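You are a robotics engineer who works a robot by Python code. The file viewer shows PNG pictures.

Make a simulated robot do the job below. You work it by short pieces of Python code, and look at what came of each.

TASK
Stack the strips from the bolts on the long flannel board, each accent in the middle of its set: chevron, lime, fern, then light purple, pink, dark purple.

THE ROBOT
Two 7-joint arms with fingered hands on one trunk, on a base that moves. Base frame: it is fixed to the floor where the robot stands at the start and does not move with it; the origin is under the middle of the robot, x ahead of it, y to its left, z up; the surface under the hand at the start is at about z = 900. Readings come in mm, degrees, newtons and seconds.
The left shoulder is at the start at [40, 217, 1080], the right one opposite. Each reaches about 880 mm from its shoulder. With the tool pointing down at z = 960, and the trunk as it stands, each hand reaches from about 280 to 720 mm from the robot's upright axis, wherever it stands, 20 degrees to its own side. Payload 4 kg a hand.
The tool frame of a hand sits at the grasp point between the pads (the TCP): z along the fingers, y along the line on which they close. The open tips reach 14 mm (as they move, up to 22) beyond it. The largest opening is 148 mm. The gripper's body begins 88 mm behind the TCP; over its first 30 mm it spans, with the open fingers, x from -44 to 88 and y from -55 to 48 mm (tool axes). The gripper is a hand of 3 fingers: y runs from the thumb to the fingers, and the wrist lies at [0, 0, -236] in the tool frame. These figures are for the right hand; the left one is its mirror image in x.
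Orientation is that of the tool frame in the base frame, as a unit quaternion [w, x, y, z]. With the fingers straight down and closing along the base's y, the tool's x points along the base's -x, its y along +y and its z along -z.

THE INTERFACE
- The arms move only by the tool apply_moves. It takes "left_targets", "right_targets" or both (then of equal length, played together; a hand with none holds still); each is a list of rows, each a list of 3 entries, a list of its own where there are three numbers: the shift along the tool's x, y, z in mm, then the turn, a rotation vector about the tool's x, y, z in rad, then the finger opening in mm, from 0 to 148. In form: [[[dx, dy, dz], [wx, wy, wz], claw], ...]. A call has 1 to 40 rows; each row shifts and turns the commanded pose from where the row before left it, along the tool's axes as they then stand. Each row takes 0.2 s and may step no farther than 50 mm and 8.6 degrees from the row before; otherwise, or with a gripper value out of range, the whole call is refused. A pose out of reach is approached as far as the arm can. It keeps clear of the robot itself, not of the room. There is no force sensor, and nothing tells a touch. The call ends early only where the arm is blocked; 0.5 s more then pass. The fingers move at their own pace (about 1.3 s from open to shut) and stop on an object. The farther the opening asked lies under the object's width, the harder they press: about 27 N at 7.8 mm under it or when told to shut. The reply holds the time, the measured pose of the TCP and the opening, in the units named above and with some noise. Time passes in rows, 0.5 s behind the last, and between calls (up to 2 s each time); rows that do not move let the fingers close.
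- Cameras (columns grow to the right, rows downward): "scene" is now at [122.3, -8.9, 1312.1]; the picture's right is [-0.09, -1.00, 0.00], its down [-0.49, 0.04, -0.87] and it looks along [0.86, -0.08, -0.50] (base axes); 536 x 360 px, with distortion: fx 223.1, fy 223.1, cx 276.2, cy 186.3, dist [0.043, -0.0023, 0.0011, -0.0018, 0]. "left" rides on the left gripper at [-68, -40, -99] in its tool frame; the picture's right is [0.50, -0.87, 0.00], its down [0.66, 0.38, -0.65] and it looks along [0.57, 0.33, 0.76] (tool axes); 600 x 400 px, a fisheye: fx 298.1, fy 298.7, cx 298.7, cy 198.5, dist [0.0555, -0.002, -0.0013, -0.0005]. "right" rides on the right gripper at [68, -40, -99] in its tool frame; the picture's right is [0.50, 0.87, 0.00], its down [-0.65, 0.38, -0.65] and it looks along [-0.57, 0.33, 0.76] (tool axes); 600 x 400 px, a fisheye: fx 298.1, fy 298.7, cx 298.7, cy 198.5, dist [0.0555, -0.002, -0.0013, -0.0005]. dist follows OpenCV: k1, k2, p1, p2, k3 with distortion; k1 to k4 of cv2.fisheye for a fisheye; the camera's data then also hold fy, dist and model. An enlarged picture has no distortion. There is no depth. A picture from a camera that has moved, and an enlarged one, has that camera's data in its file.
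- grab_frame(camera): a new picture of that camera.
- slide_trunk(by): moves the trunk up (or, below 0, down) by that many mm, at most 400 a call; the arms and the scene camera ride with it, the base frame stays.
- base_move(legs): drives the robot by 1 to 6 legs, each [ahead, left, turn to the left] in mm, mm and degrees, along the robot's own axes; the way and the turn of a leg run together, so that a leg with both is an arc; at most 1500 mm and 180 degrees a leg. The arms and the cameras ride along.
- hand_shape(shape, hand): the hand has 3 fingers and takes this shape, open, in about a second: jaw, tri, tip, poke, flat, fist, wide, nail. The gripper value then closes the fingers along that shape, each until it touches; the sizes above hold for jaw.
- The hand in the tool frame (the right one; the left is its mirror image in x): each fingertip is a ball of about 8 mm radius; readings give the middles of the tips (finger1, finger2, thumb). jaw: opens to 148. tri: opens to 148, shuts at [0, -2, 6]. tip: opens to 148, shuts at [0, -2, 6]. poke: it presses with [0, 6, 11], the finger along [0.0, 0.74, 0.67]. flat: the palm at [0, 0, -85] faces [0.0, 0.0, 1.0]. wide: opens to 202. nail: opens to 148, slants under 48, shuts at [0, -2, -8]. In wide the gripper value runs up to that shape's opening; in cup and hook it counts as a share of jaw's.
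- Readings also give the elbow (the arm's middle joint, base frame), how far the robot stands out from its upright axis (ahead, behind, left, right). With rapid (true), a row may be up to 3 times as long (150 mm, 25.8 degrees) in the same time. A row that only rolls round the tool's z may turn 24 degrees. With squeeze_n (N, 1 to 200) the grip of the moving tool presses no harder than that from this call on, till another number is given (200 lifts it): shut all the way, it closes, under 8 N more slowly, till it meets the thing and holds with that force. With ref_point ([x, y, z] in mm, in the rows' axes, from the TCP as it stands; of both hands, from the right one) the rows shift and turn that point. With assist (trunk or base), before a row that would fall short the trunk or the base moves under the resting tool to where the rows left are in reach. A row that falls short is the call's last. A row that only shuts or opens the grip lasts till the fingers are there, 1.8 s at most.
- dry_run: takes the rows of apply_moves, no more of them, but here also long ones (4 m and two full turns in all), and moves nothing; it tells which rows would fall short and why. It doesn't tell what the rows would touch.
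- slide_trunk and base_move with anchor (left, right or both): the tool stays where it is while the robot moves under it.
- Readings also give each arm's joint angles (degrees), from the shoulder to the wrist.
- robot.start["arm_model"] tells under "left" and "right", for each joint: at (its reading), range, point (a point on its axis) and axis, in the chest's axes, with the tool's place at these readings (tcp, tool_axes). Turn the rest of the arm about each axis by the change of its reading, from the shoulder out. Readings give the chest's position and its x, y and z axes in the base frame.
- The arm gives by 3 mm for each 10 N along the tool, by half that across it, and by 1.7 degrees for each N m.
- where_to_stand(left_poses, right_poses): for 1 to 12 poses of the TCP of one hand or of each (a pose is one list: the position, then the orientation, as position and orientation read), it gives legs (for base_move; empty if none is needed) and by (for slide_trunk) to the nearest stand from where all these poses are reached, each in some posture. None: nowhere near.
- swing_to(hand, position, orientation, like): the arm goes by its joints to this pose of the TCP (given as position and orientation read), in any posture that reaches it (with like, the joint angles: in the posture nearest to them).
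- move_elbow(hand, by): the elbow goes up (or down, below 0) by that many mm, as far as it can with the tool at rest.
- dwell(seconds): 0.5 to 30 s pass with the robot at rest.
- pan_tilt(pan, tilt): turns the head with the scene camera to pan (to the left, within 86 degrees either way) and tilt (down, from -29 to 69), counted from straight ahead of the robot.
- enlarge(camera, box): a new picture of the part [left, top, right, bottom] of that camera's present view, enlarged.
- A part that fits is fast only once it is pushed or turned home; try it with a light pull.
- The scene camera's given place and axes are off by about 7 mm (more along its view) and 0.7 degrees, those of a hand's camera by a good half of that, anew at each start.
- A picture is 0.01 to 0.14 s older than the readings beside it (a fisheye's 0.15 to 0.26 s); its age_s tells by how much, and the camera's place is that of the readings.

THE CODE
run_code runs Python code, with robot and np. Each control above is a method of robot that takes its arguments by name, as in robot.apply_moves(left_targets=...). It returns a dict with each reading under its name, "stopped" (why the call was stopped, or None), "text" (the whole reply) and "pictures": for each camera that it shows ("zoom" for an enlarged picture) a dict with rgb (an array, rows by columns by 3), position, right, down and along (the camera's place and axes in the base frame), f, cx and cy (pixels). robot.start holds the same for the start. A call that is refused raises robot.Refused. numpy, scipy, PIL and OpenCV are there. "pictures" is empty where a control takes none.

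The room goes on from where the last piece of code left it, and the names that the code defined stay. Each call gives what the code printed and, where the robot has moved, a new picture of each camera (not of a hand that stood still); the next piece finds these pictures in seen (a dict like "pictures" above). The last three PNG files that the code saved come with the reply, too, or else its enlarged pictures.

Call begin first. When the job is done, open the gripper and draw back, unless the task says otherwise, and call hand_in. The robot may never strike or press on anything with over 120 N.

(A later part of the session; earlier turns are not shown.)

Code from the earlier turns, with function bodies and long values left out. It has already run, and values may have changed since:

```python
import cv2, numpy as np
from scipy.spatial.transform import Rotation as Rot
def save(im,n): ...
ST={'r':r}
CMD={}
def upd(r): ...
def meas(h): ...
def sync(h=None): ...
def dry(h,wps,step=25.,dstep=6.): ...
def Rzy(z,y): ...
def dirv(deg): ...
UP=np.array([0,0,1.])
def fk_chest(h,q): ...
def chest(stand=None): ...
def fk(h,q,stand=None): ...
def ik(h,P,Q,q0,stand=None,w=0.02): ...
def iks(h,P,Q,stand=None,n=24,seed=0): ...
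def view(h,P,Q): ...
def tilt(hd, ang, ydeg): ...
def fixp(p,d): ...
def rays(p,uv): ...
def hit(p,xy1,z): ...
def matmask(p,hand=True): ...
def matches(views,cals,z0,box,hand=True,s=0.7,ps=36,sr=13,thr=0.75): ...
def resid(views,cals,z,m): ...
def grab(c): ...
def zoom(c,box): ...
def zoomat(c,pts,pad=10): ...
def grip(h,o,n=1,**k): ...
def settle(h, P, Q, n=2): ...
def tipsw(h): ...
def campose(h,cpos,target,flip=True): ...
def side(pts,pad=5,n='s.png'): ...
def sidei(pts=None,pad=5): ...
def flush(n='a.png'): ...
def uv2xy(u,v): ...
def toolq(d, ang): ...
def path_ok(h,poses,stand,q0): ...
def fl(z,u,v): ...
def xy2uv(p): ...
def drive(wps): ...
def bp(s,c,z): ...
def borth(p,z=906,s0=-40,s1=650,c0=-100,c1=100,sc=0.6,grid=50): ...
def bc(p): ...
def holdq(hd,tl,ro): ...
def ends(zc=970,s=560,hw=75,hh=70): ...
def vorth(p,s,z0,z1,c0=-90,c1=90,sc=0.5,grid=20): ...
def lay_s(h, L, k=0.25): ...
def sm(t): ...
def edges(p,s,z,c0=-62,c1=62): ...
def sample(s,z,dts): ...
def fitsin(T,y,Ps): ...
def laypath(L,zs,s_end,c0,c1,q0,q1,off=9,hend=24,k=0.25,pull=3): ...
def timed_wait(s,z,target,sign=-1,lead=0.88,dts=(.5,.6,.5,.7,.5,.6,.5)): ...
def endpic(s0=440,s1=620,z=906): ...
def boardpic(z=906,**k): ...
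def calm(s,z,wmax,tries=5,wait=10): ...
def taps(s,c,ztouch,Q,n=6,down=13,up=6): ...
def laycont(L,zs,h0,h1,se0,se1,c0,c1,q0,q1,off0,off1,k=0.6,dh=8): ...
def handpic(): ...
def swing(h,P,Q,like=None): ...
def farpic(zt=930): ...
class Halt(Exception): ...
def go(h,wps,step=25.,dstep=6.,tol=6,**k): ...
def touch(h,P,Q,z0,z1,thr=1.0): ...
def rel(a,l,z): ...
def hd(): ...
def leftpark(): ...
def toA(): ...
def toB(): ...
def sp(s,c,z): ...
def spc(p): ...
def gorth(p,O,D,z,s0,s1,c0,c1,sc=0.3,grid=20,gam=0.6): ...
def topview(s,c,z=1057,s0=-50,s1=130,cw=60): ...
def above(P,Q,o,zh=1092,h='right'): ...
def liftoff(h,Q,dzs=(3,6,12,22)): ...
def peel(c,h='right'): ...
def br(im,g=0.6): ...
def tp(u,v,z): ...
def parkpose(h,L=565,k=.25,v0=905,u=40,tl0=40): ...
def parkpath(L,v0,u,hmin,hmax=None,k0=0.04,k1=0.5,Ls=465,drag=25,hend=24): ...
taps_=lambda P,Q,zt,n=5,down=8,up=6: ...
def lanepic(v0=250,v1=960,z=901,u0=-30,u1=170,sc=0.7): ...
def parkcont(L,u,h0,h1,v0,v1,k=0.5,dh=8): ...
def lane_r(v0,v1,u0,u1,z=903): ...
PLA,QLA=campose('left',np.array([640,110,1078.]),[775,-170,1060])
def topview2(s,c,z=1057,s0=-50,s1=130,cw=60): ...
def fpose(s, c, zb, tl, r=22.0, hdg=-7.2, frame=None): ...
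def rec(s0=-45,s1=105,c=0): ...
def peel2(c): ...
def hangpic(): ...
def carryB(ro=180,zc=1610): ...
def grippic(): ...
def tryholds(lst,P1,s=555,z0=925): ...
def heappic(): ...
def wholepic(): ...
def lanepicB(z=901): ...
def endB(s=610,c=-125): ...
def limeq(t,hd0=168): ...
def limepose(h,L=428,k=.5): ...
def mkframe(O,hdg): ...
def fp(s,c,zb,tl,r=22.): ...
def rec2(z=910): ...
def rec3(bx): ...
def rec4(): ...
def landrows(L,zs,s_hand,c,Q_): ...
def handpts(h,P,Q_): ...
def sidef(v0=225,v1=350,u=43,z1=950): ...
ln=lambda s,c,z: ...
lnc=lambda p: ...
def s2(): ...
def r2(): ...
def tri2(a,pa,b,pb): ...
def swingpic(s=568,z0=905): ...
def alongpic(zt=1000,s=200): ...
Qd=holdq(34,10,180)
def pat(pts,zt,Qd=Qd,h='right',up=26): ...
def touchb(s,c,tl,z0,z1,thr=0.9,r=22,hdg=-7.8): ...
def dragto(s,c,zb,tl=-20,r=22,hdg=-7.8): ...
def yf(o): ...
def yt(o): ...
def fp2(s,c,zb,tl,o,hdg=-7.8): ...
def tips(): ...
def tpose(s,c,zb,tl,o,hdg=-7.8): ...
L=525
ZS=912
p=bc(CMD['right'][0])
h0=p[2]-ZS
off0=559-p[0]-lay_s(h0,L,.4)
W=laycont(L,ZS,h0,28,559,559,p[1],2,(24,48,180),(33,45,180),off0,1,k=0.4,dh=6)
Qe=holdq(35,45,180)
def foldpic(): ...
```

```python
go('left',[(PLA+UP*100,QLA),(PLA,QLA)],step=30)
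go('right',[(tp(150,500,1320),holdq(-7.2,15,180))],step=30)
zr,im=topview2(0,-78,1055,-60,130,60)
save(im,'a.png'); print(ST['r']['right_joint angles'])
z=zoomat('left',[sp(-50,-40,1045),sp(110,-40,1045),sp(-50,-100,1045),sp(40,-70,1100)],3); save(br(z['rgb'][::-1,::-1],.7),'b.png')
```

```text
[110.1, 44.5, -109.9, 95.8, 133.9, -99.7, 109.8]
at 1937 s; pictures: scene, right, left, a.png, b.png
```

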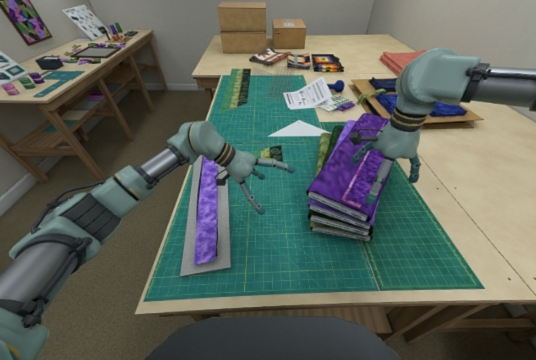

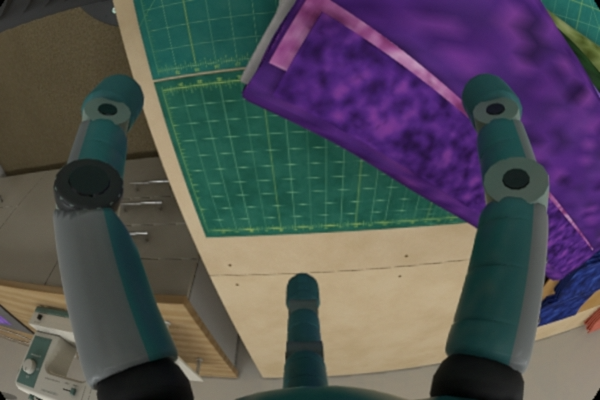

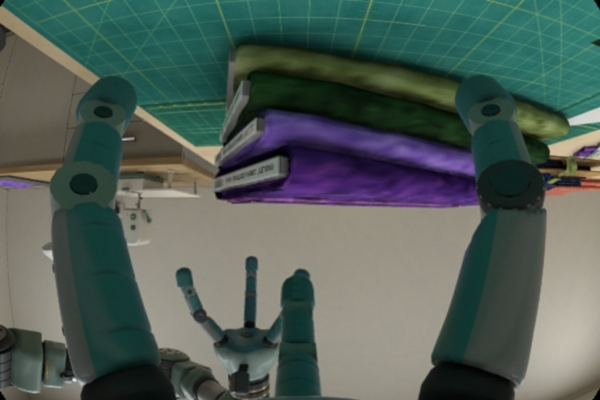

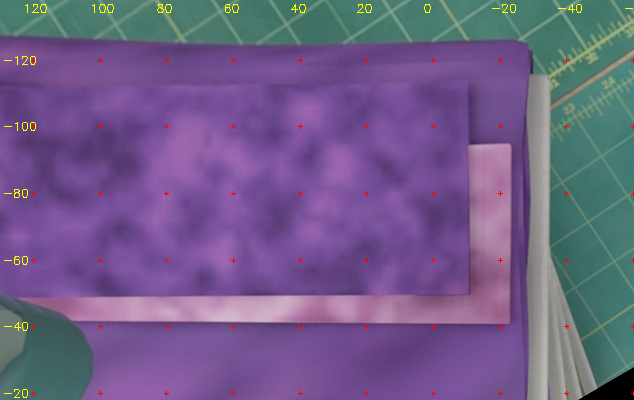

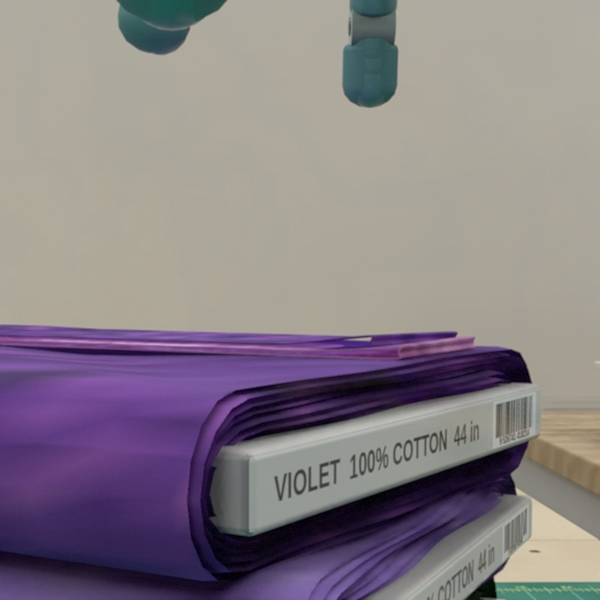

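```python
BANK=2.0; HDG=-7.1
def Qb(tl): return Rot.from_rotvec(dirv(HDG)*np.radians(BANK))*holdq(HDG,tl,180)
FR=[sp,spc]
def fp3(s,c,zb,tl,o): Q_=Qb(tl); return FR[0](s,c,zb)-Q_.apply([0,yf(o),6]),Q_
def tp3(s,c,zb,tl,o): Q_=Qb(tl); return FR[0](s,c,zb)-Q_.apply([0,yt(o),6]),Q_
def tips(): return [np.round(FR[1](t),1).tolist() for t in tipsw('right')]
def touch3(s,c,tl,o,z0,z1,thr=1.0):
    for zb in np.arange(z0,z1-.1,-1.):
        P_,Q_=fp3(s,c,zb,tl,o); go('right',[(P_,Q_)],step=6); e=meas('right')[0][2]-P_[2]; print(zb,round(e,1),end='; ')
        if e>thr: break
    print(); return zb
SC=-10.5; C0=-81.3; S0=SC+18
P_,Q_=fp3(S0,C0,1090,-20,28)
go('right',[(P_+UP*30,Q_,34)],step=20); grip('right',28,2,squeeze_n=6); go('right',[(P_-UP*16,Q_)],step=10); settle('right',P_-UP*16,Q_)
zb=touch3(S0,C0,-20,28,1068,1060); print(tips()); rec(c=C0)
go('right',[fp3(S0+14,C0,zb,-20,28)],step=3); print(tips()); rec(c=C0)
go('right',[fp3(S0+28,C0,zb,-20,28)],step=3); print(tips()); rec(c=C0); flush()
```

```text
1068.0 -1.0; 1067.0 -0.0; 1066.0 -0.5; 1065.0 -1.2; 1064.0 -0.3; 1063.0 0.3; 1062.0 1.0; 1061.0 1.9; 
[[7.1, -61.1, 1063.8], [7.4, -99.1, 1064.0], [-23.7, -80.1, 1073.7]]
[[20.8, -60.3, 1064.3], [20.3, -99.2, 1064.1], [-10.8, -80.2, 1074.0]]
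[[33.8, -60.0, 1065.4], [34.0, -98.0, 1064.4], [3.0, -79.5, 1076.0]]
at 1950 s; pictures: scene, right, a.png
```

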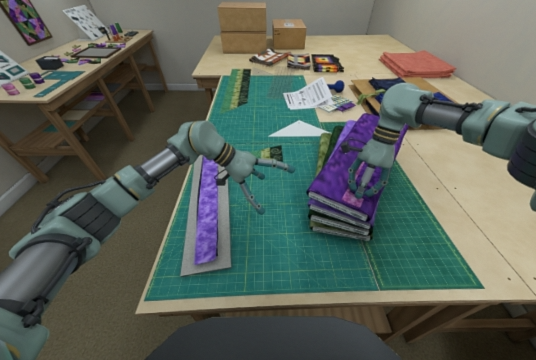

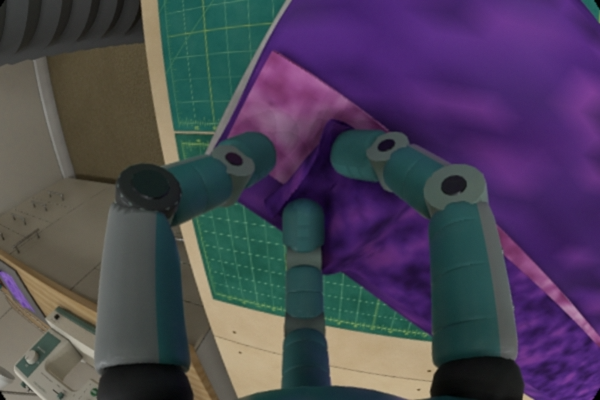

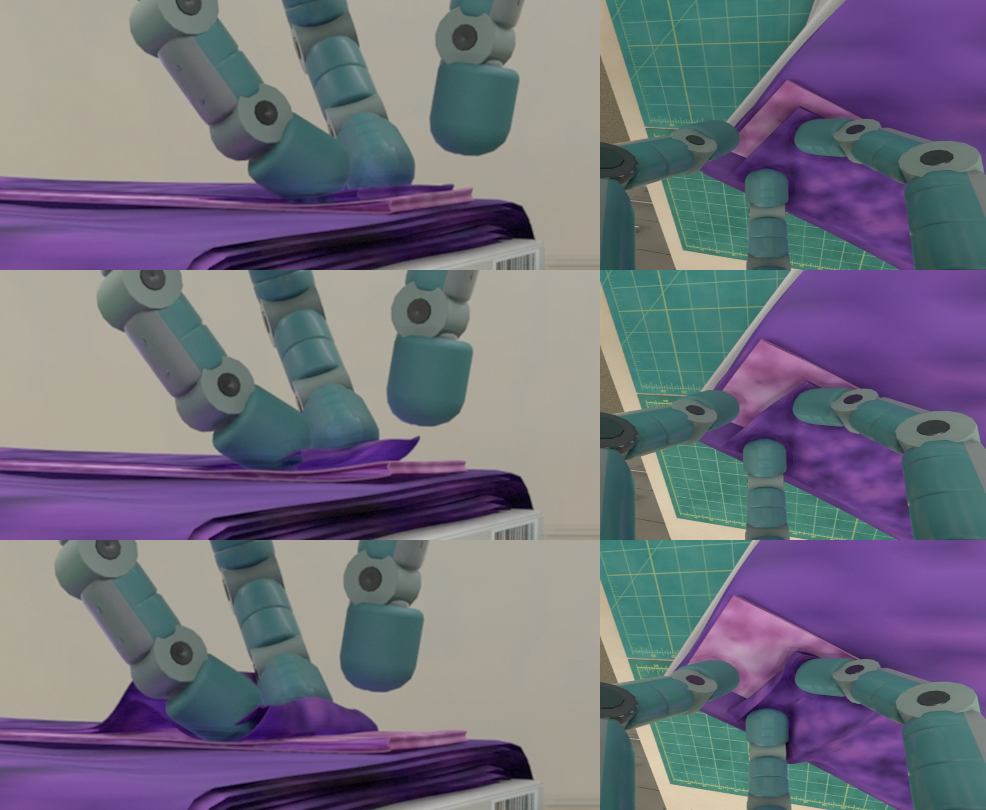

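```python
go('right',[fp3(S0+42,C0,zb+.5,-20,28)],step=3); print(tips()); rec(c=C0); flush()
save(br(zoom('right',[200,70,420,290])['rgb'],.55),'b.png')
z=zoomat('scene',[sp(-30,-30,1050),sp(-30,-125,1050),sp(110,-30,1075),sp(110,-125,1075)],3); save(br(z['rgb'],.6),'c.png')
```

```text
[[49.3, -60.6, 1064.2], [48.4, -98.1, 1063.9], [17.4, -79.5, 1075.4]]
at 1952 s; pictures: scene, right, a.png, b.png, c.png
```

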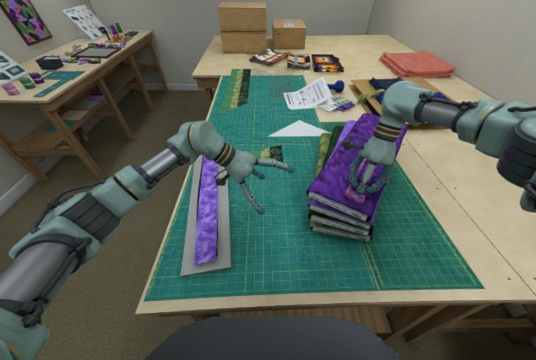

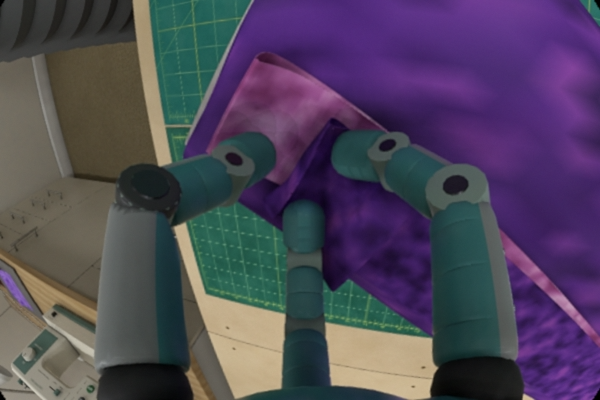

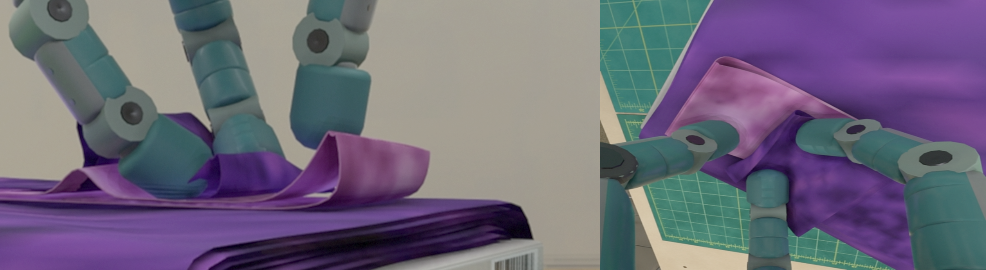

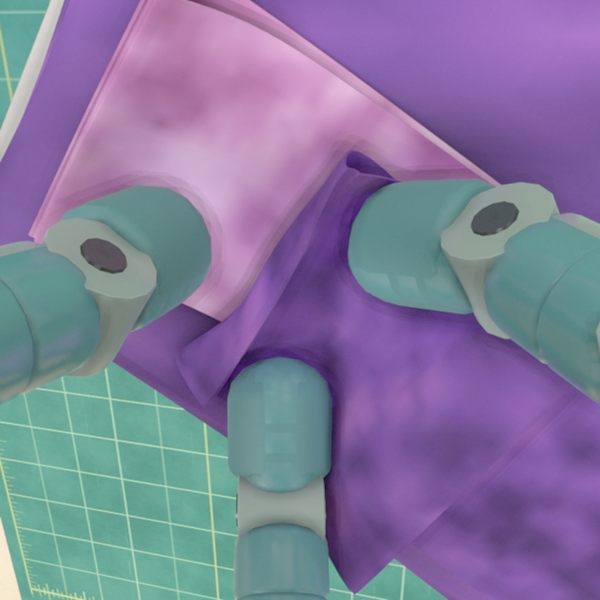

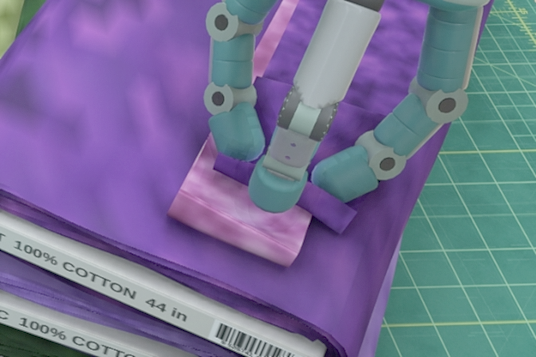

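```python
P_,Q_=fp3(S0+42,C0,zb+.5,-20,28)
go('right',[(P_+UP*4,Q_),(P_+UP*12,Q_),(P_+UP*35,Q_)],step=4); rec(c=C0)
zr,im=topview2(15,-78,1060,-40,150,60); rec(c=C0); flush()
save(im,'b.png'); save(br(zr['rgb'],.6),'c.png')
```

```text
at 1956 s; pictures: scene, right, a.png, b.png, c.png
```

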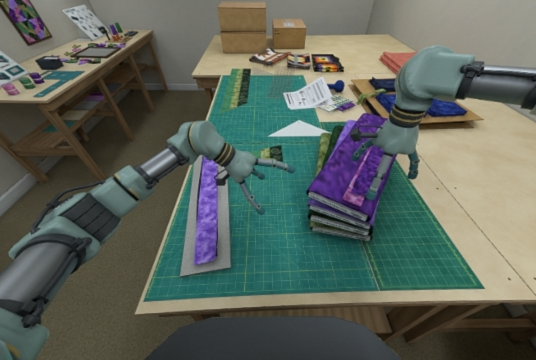

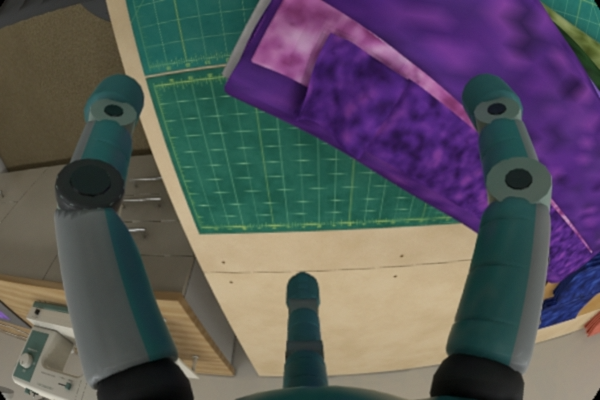

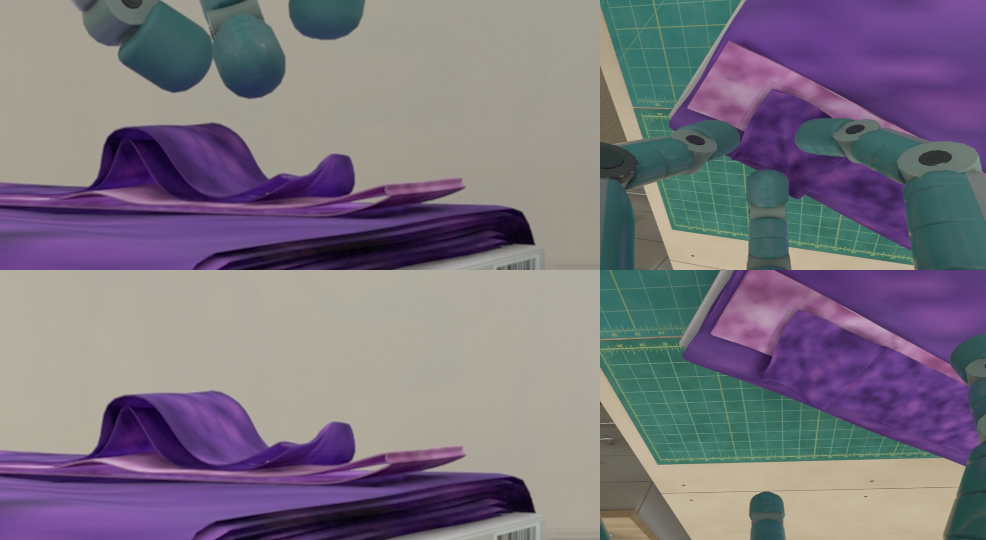

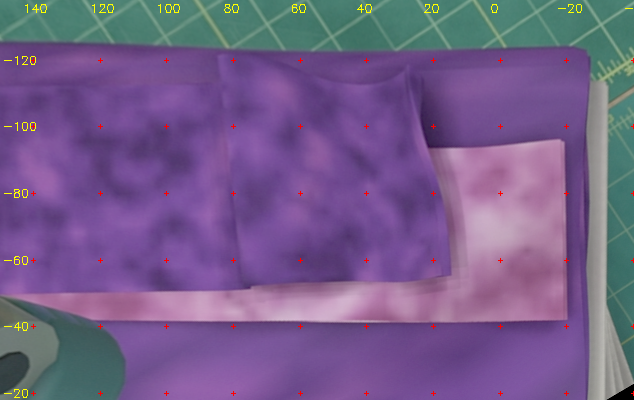

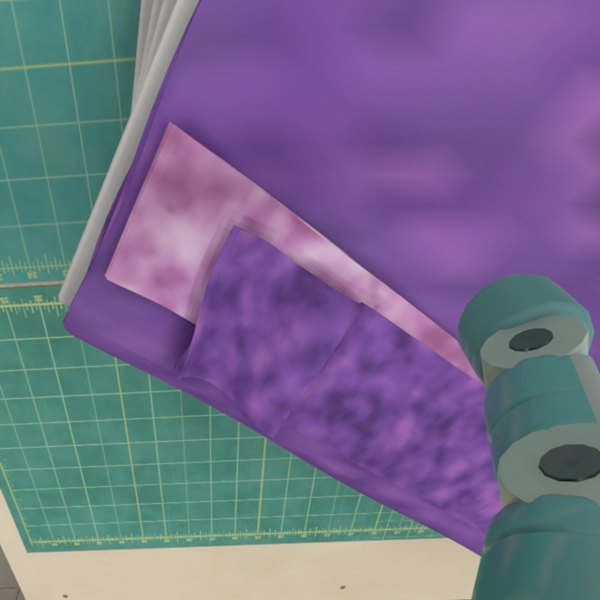

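```python
C0=-83
P_,Q_=fp3(41,C0,1100,-3,34)
go('right',[(P_+UP*15,Q_,40)],step=20); grip('right',34,2,squeeze_n=6); go('right',[(P_-UP*10,Q_)],step=10); settle('right',P_-UP*10,Q_)
go('right',[fp3(41,C0,1070,-3,34)],step=5); print(tips()); rec(c=C0)
go('right',[fp3(41,C0,1064,-3,34)],step=3); print(tips(), meas('right')[0]-CMD['right'][0]); rec(c=C0); flush()
save(br(zoom('right',[200,70,420,290])['rgb'],.55),'b.png')
```

```text
[[41.5, -61.7, 1072.3], [40.9, -103.8, 1070.1], [3.3, -83.1, 1072.1]]
[[41.7, -61.6, 1066.1], [41.1, -103.6, 1063.9], [3.4, -82.9, 1065.8]] [ 0.5 -0.1  0.3]
at 1963 s; pictures: scene, right, a.png, b.png
```

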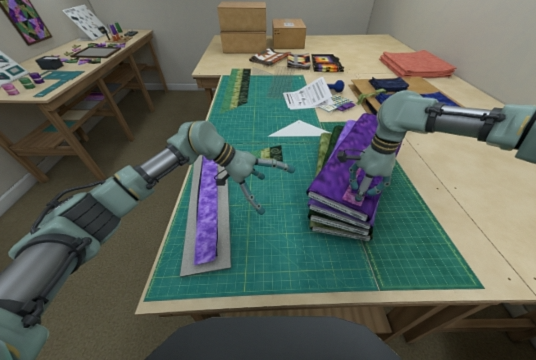

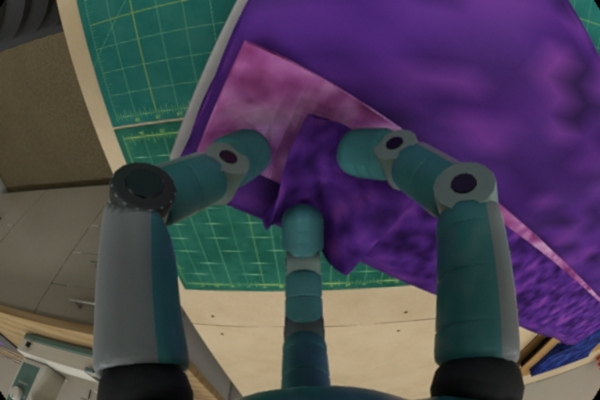

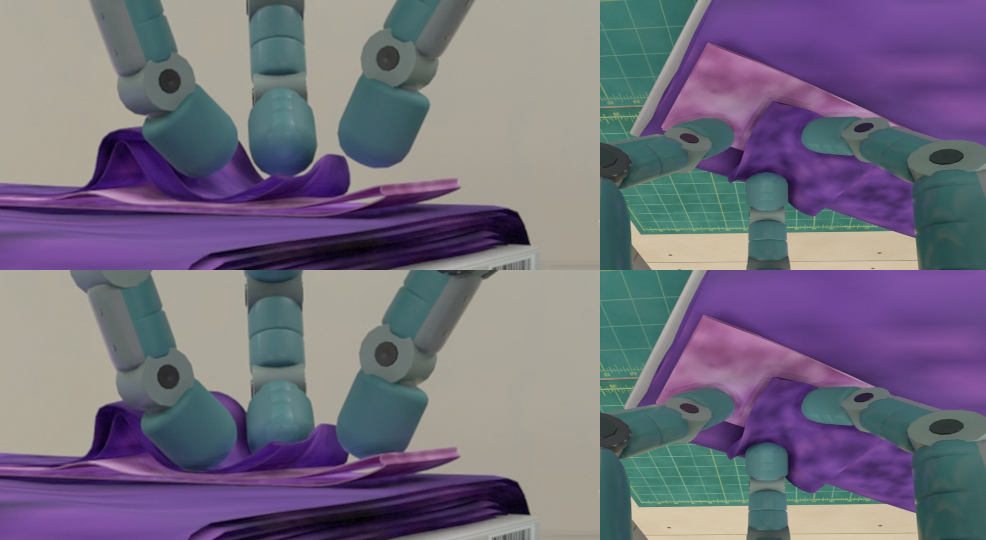

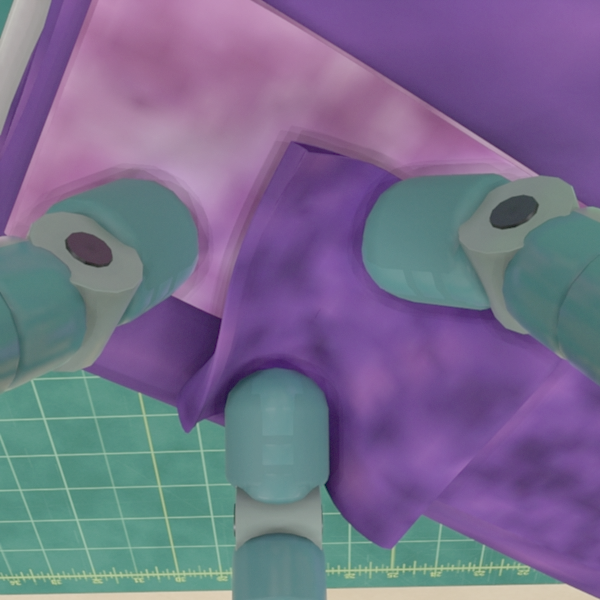

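```python
go('right',[fp3(41,C0,1069,-3,34)],step=3)
BANK=0.7
P_,Q_=fp3(38,C0-1,1069,-15,26); go('right',[(P_,Q_,26,4)]); settle('right',P_,Q_)
for zb in (1066,1064.5,1063.5):
    go('right',[fp3(38,C0-1,zb,-15,26)],step=3); print(tips(), np.round(meas('right')[0]-CMD['right'][0],1))
rec(c=C0)
go('right',[fp3(45,C0-1,zb,-15,26)],step=2); print(tips()); rec(c=C0)
go('right',[fp3(52,C0-1,zb,-15,26)],step=2); print(tips()); rec(c=C0); flush()
save(br(zoom('right',[200,70,420,290])['rgb'],.55),'b.png')
```

```text
[[38.2, -64.1, 1066.5], [38.3, -101.1, 1065.3], [7.5, -82.9, 1073.5]] [ 0.3  0.9 -0.4]
[[38.3, -63.3, 1065.2], [38.4, -100.3, 1064.0], [7.6, -82.1, 1072.2]] [ 0.5  1.7 -0.2]
[[38.1, -63.4, 1065.2], [38.2, -100.4, 1064.0], [7.4, -82.2, 1072.2]] [0.3 1.6 0.8]
[[45.1, -65.0, 1064.7], [45.8, -101.7, 1063.8], [14.5, -83.2, 1071.9]]
[[52.2, -63.4, 1064.6], [51.8, -99.4, 1064.6], [20.6, -81.5, 1072.3]]
at 1970 s; pictures: scene, right, a.png, b.png
```

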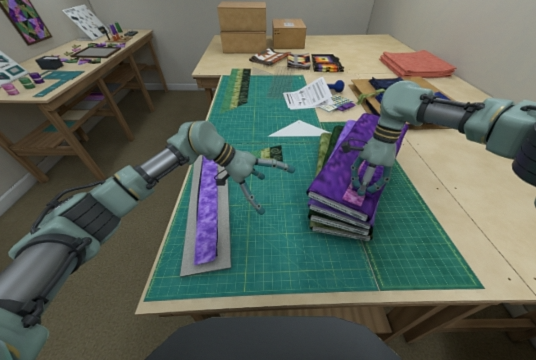

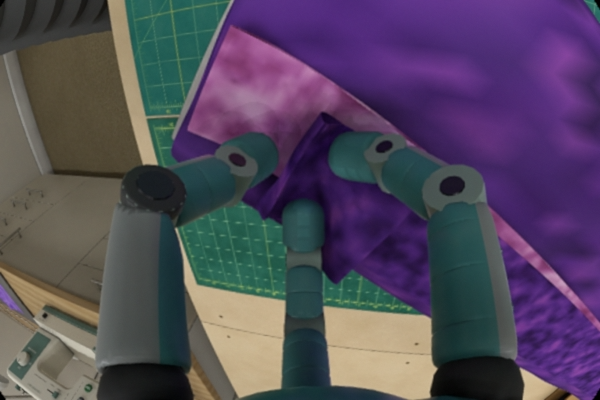

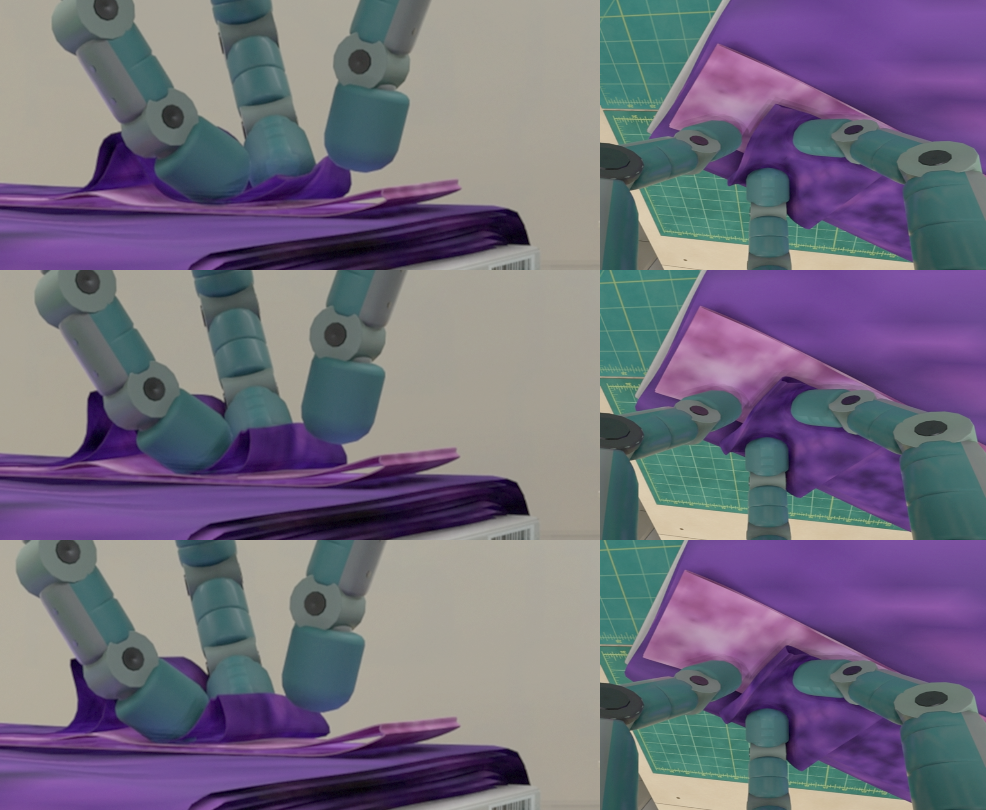

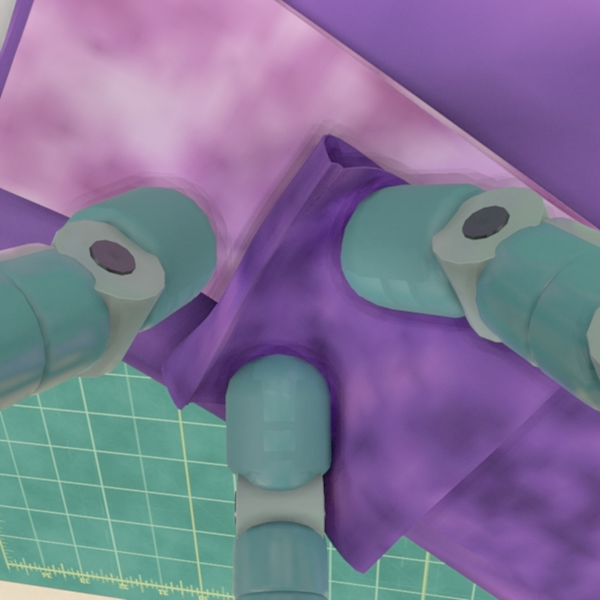

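```python
C0=-85
go('right',[(*fp3(52,C0+1,1063.8,t,30),30,1) for t in (-12,-8,-5,-2)]); print(tips())
ST0=19.5
go('right',[(*tp3(ST0,C0,1065,t,30),30,1) for t in (4,10,16,22,28)]+[(*tp3(ST0,C0,1065,28,40),40,3)]); rec(c=C0)
go('right',[(*tp3(ST0,C0,1065,t,40),40,1) for t in (22,16,10,5,1,-1,-2)]); print(tips()); rec(c=C0)
go('right',[(*tp3(ST0,C0,1064.7,-2,o),o,2) for o in (36,32,28)]); print(tips()); rec(c=C0); flush()
save(br(zoom('right',[200,70,420,290])['rgb'],.55),'b.png')
```

```text
[[53.1, -62.0, 1063.7], [53.7, -103.5, 1064.7], [18.4, -83.8, 1066.0]]
[[62.9, -60.2, 1063.5], [63.4, -108.7, 1062.2], [21.8, -84.5, 1064.1]]
[[50.1, -71.1, 1068.3], [48.9, -97.3, 1068.5], [23.9, -83.9, 1068.9]]
at 1978 s; pictures: scene, right, a.png, b.png
```

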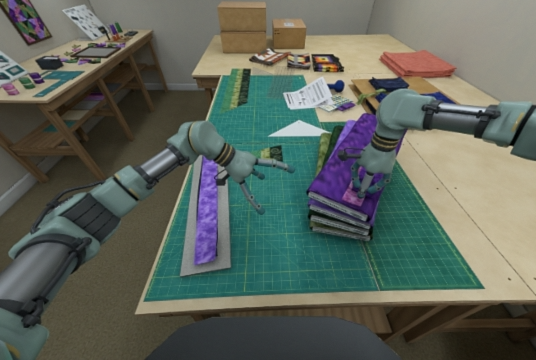

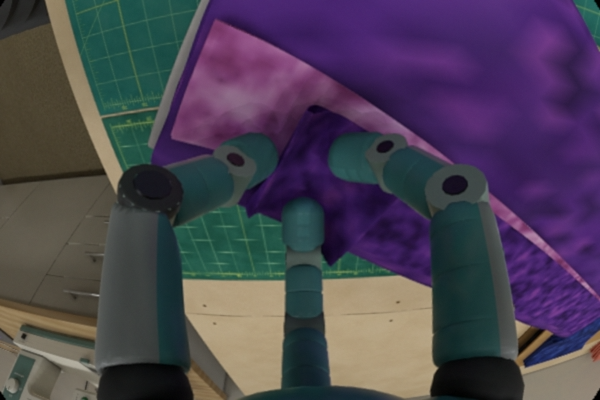

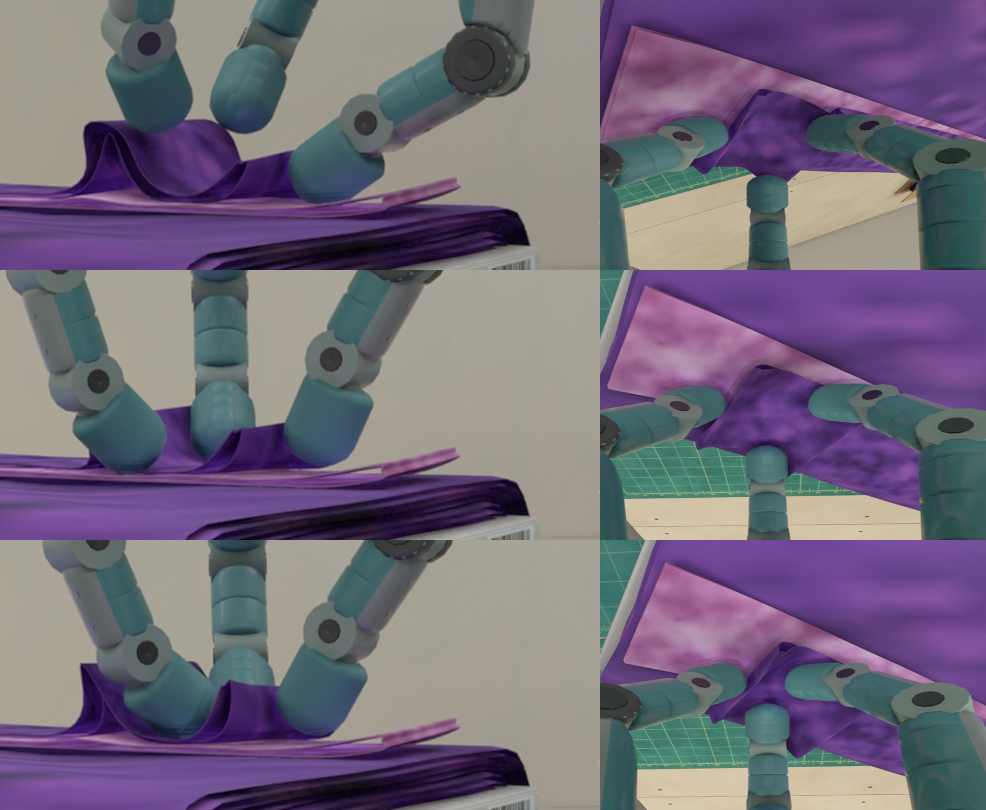

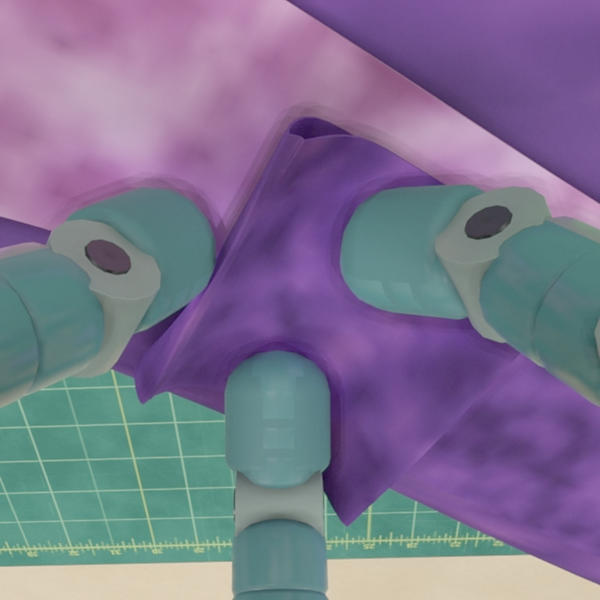

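```python
P_,Q_=CMD['right']; go('right',[(P_-UP*4.3,Q_)],step=2); print(tips()); rec(c=C0)
go('right',[(*tp3(ST0,C0,1060.4,-2,o),o,2) for o in (24,20)]); print(tips(), ST['r']['right_opening']); rec(c=C0); flush()
save(br(zoom('right',[200,70,420,290])['rgb'],.55),'b.png')
```

```text
[[53.5, -64.1, 1064.0], [52.2, -102.3, 1063.3], [20.2, -83.5, 1064.1]]
[[43.3, -74.6, 1064.2], [43.1, -93.3, 1064.4], [25.7, -83.9, 1064.2]] 18.0
at 1980 s; pictures: scene, right, a.png, b.png
```

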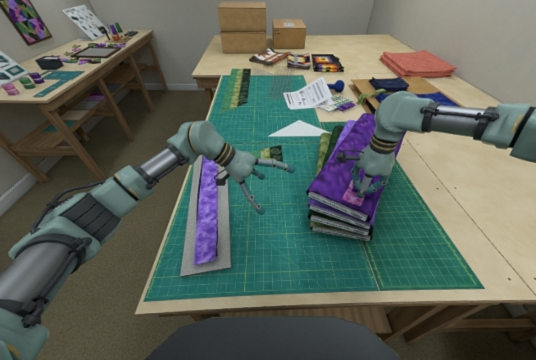

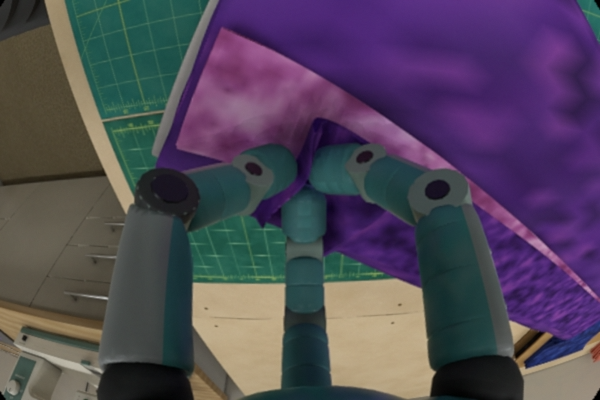

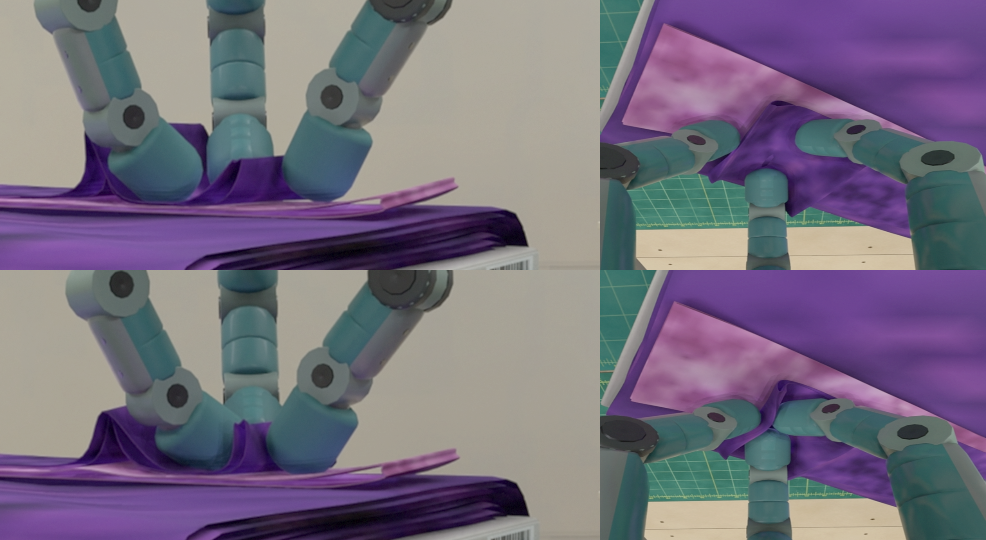

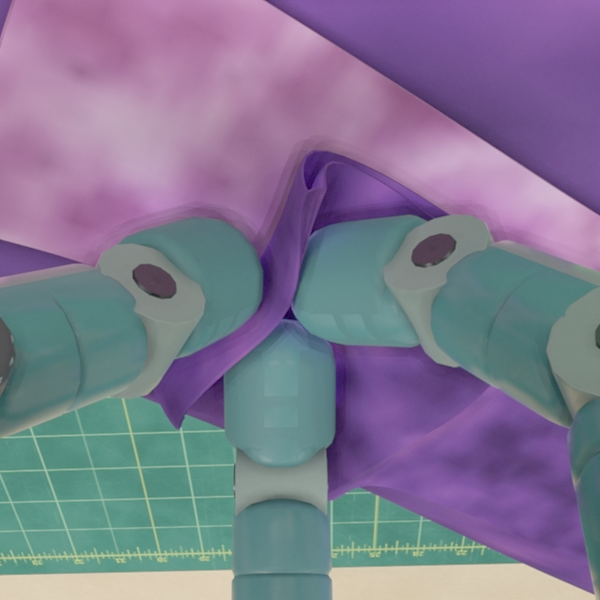

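```python
r=grip('right',0,10,squeeze_n=6); print(tips(), r['right_opening'])
P_,Q_=CMD['right']
go('right',[(P_+UP*3,Q_),(P_+UP*7,Q_),(P_+UP*15+dirv(HDG)*4,Q_)],step=3); print(tips()); rec(c=C0); flush()
save(br(zoom('right',[200,70,420,290])['rgb'],.55),'b.png')
```

```text
[[42.7, -76.6, 1064.6], [41.4, -90.8, 1064.9], [26.0, -84.7, 1063.8]] 12.9
[[47.7, -78.4, 1079.9], [47.3, -92.0, 1079.0], [31.9, -85.9, 1077.9]]
at 1984 s; pictures: scene, right, a.png, b.png
```

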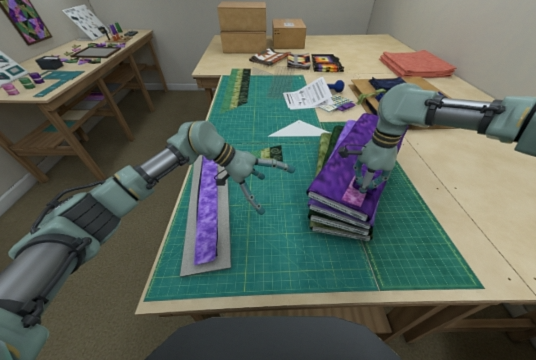

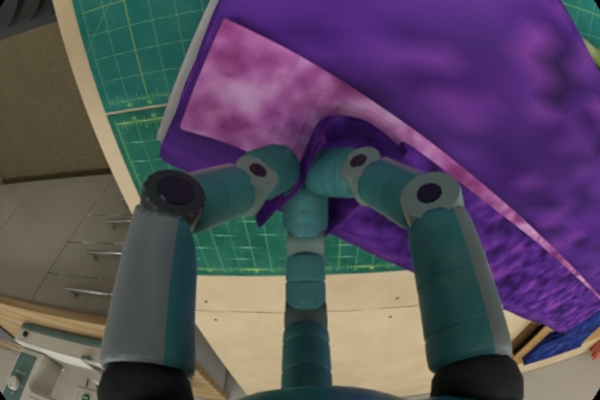

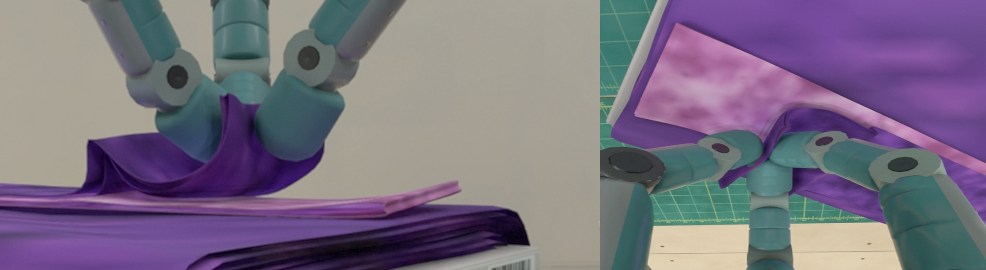

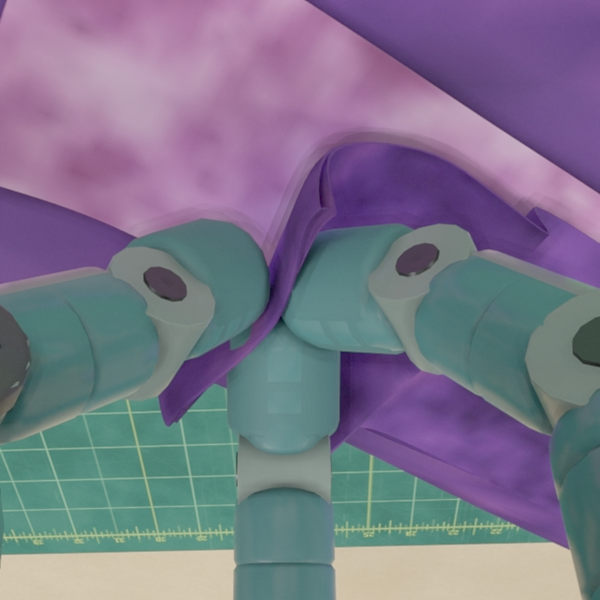

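```python
P1,Q1=CMD['right']
grip('right',19,3); rec(c=C0); print(tips())
go('right',[(P1-UP*7.5+dirv(HDG)*2,Q1)],step=3); rec(c=C0); print(tips())
r=grip('right',0,10,squeeze_n=6); print(tips(), r['right_opening']); rec(c=C0); flush()
save(br(zoom('right',[200,70,420,290])['rgb'],.55),'b.png')
```

```text
[[51.6, -69.3, 1075.7], [50.8, -99.5, 1075.4], [26.8, -85.5, 1077.3]]
[[53.3, -67.8, 1067.5], [52.4, -98.0, 1067.2], [28.4, -84.0, 1069.1]]
[[47.2, -78.1, 1066.9], [47.1, -88.4, 1067.1], [39.3, -83.5, 1068.3]] 0.0
at 1988 s; pictures: scene, right, a.png, b.png
```

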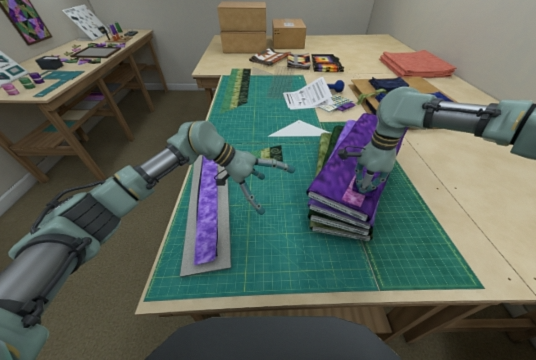

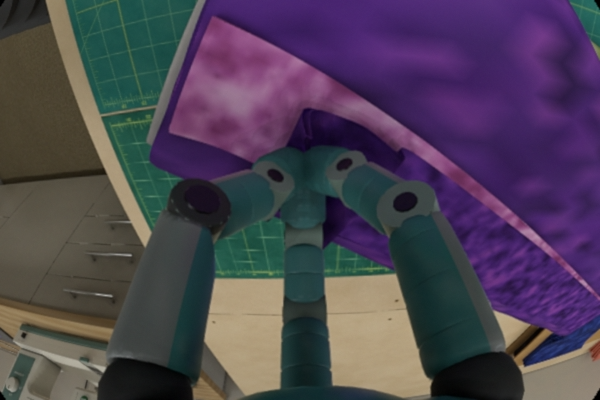

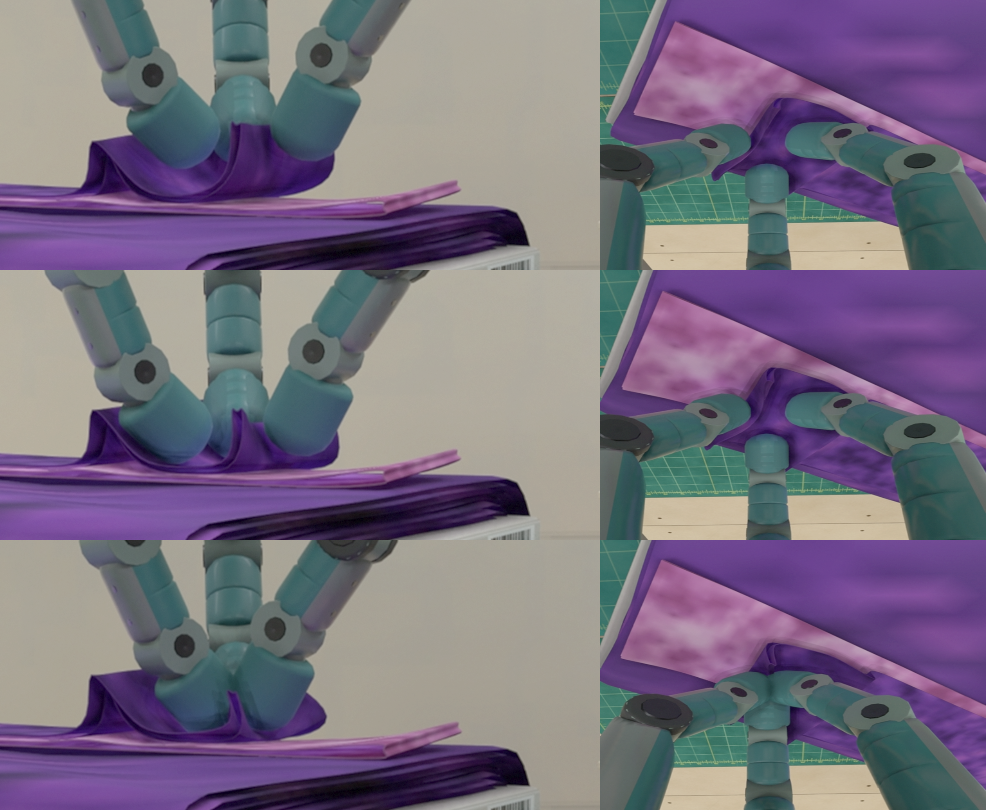

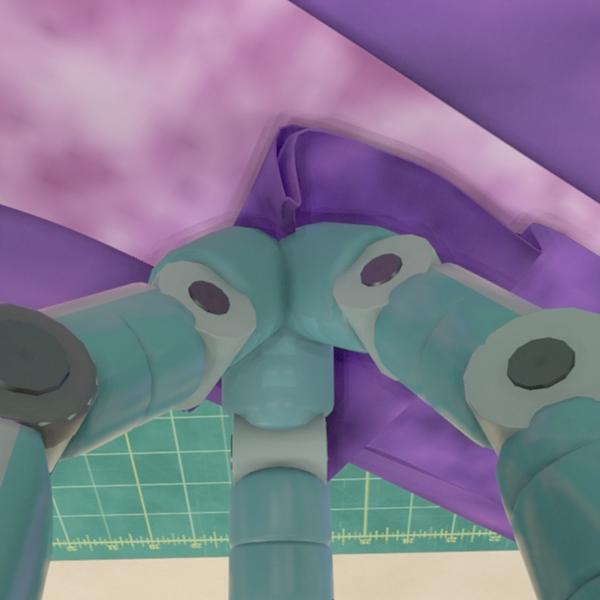

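```python
P1,Q1=CMD['right']
grip('right',22,3)
go('right',[(P1+UP*6,Q1),(P1+UP*35,Q1)],step=5); rec(c=C0)
zr,im=topview2(20,-80,1062,-40,150,60); rec(c=C0); flush()
save(im,'b.png'); save(br(zr['rgb'],.6),'c.png')
```

```text
at 1993 s; pictures: scene, right, a.png, b.png, c.png
```

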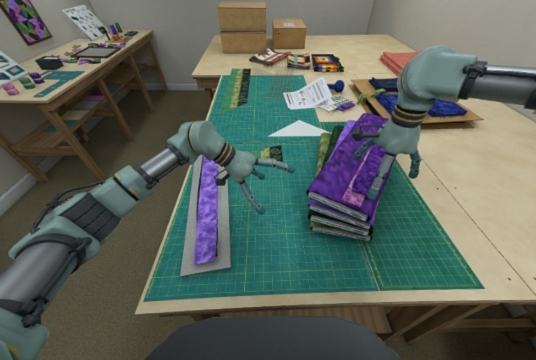

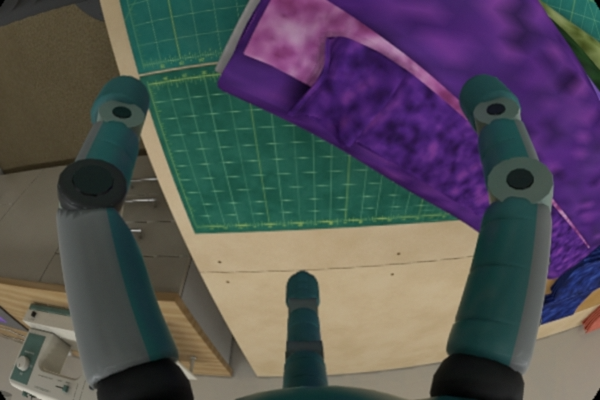

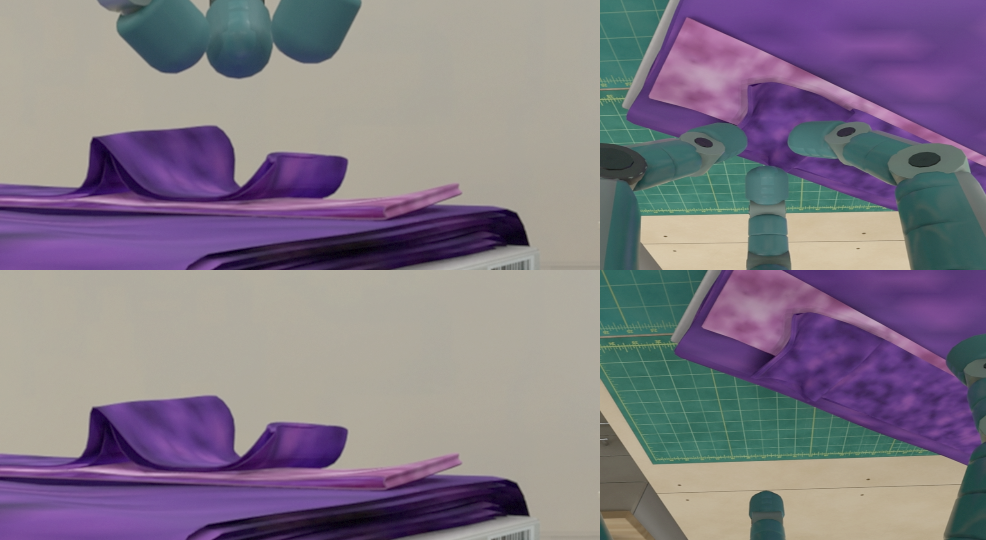

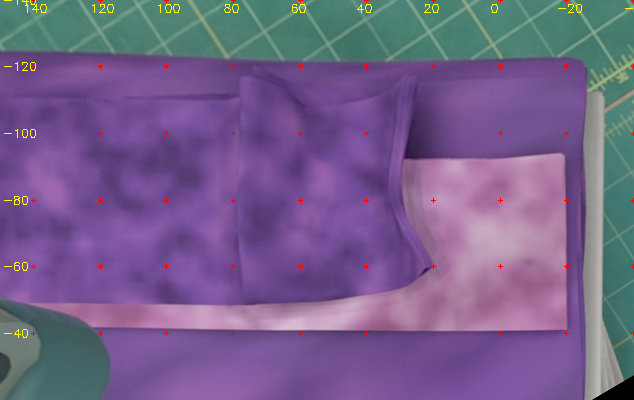

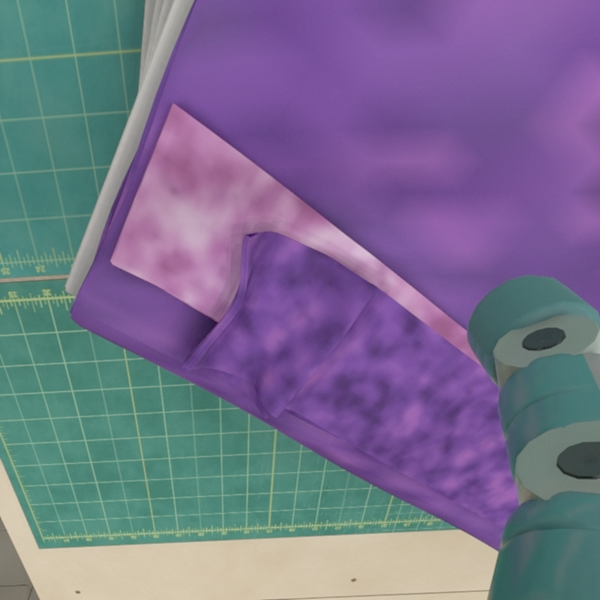

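```python
C0=-82
P_,Q_=fp3(53,C0,1100,-22,30)
go('right',[(P_+UP*15,Q_,36)],step=20); grip('right',24,2,squeeze_n=6); grip('right',30,2); go('right',[(P_-UP*10,Q_)],step=10); settle('right',P_-UP*10,Q_)
for zb in (1072,1066,1064.5,1063.5):
    go('right',[fp3(53,C0,zb,-22,30)],step=4); print(tips(), np.round(meas('right')[0]-CMD['right'][0],1))
rec(c=C0)
go('right',[fp3(60,C0,zb,-22,30)],step=2); print(tips()); rec(c=C0)
go('right',[fp3(67,C0,zb,-22,30)],step=2); print(tips()); rec(c=C0); flush()
save(br(zoom('right',[200,70,420,290])['rgb'],.55),'b.png')
```

```text
[[52.5, -62.0, 1071.3], [52.1, -100.8, 1071.2], [20.5, -81.6, 1083.5]] [-0.9  0.4 -1.2]
[[52.3, -61.5, 1067.1], [51.9, -100.3, 1067.0], [20.2, -81.2, 1079.3]] [-1.1  0.9  0.6]
[[53.2, -61.5, 1065.7], [52.8, -100.3, 1065.6], [21.2, -81.1, 1077.9]] [-0.2  0.8  0.7]
[[53.3, -61.4, 1065.6], [52.9, -100.2, 1065.5], [21.2, -81.0, 1077.8]] [-0.1  0.9  1.6]
[[57.8, -61.4, 1065.1], [58.7, -101.7, 1064.9], [27.0, -81.6, 1077.2]]
[[66.4, -60.5, 1066.1], [65.9, -100.6, 1066.6], [34.2, -80.6, 1078.9]]
at 2005 s; pictures: scene, right, a.png, b.png
```

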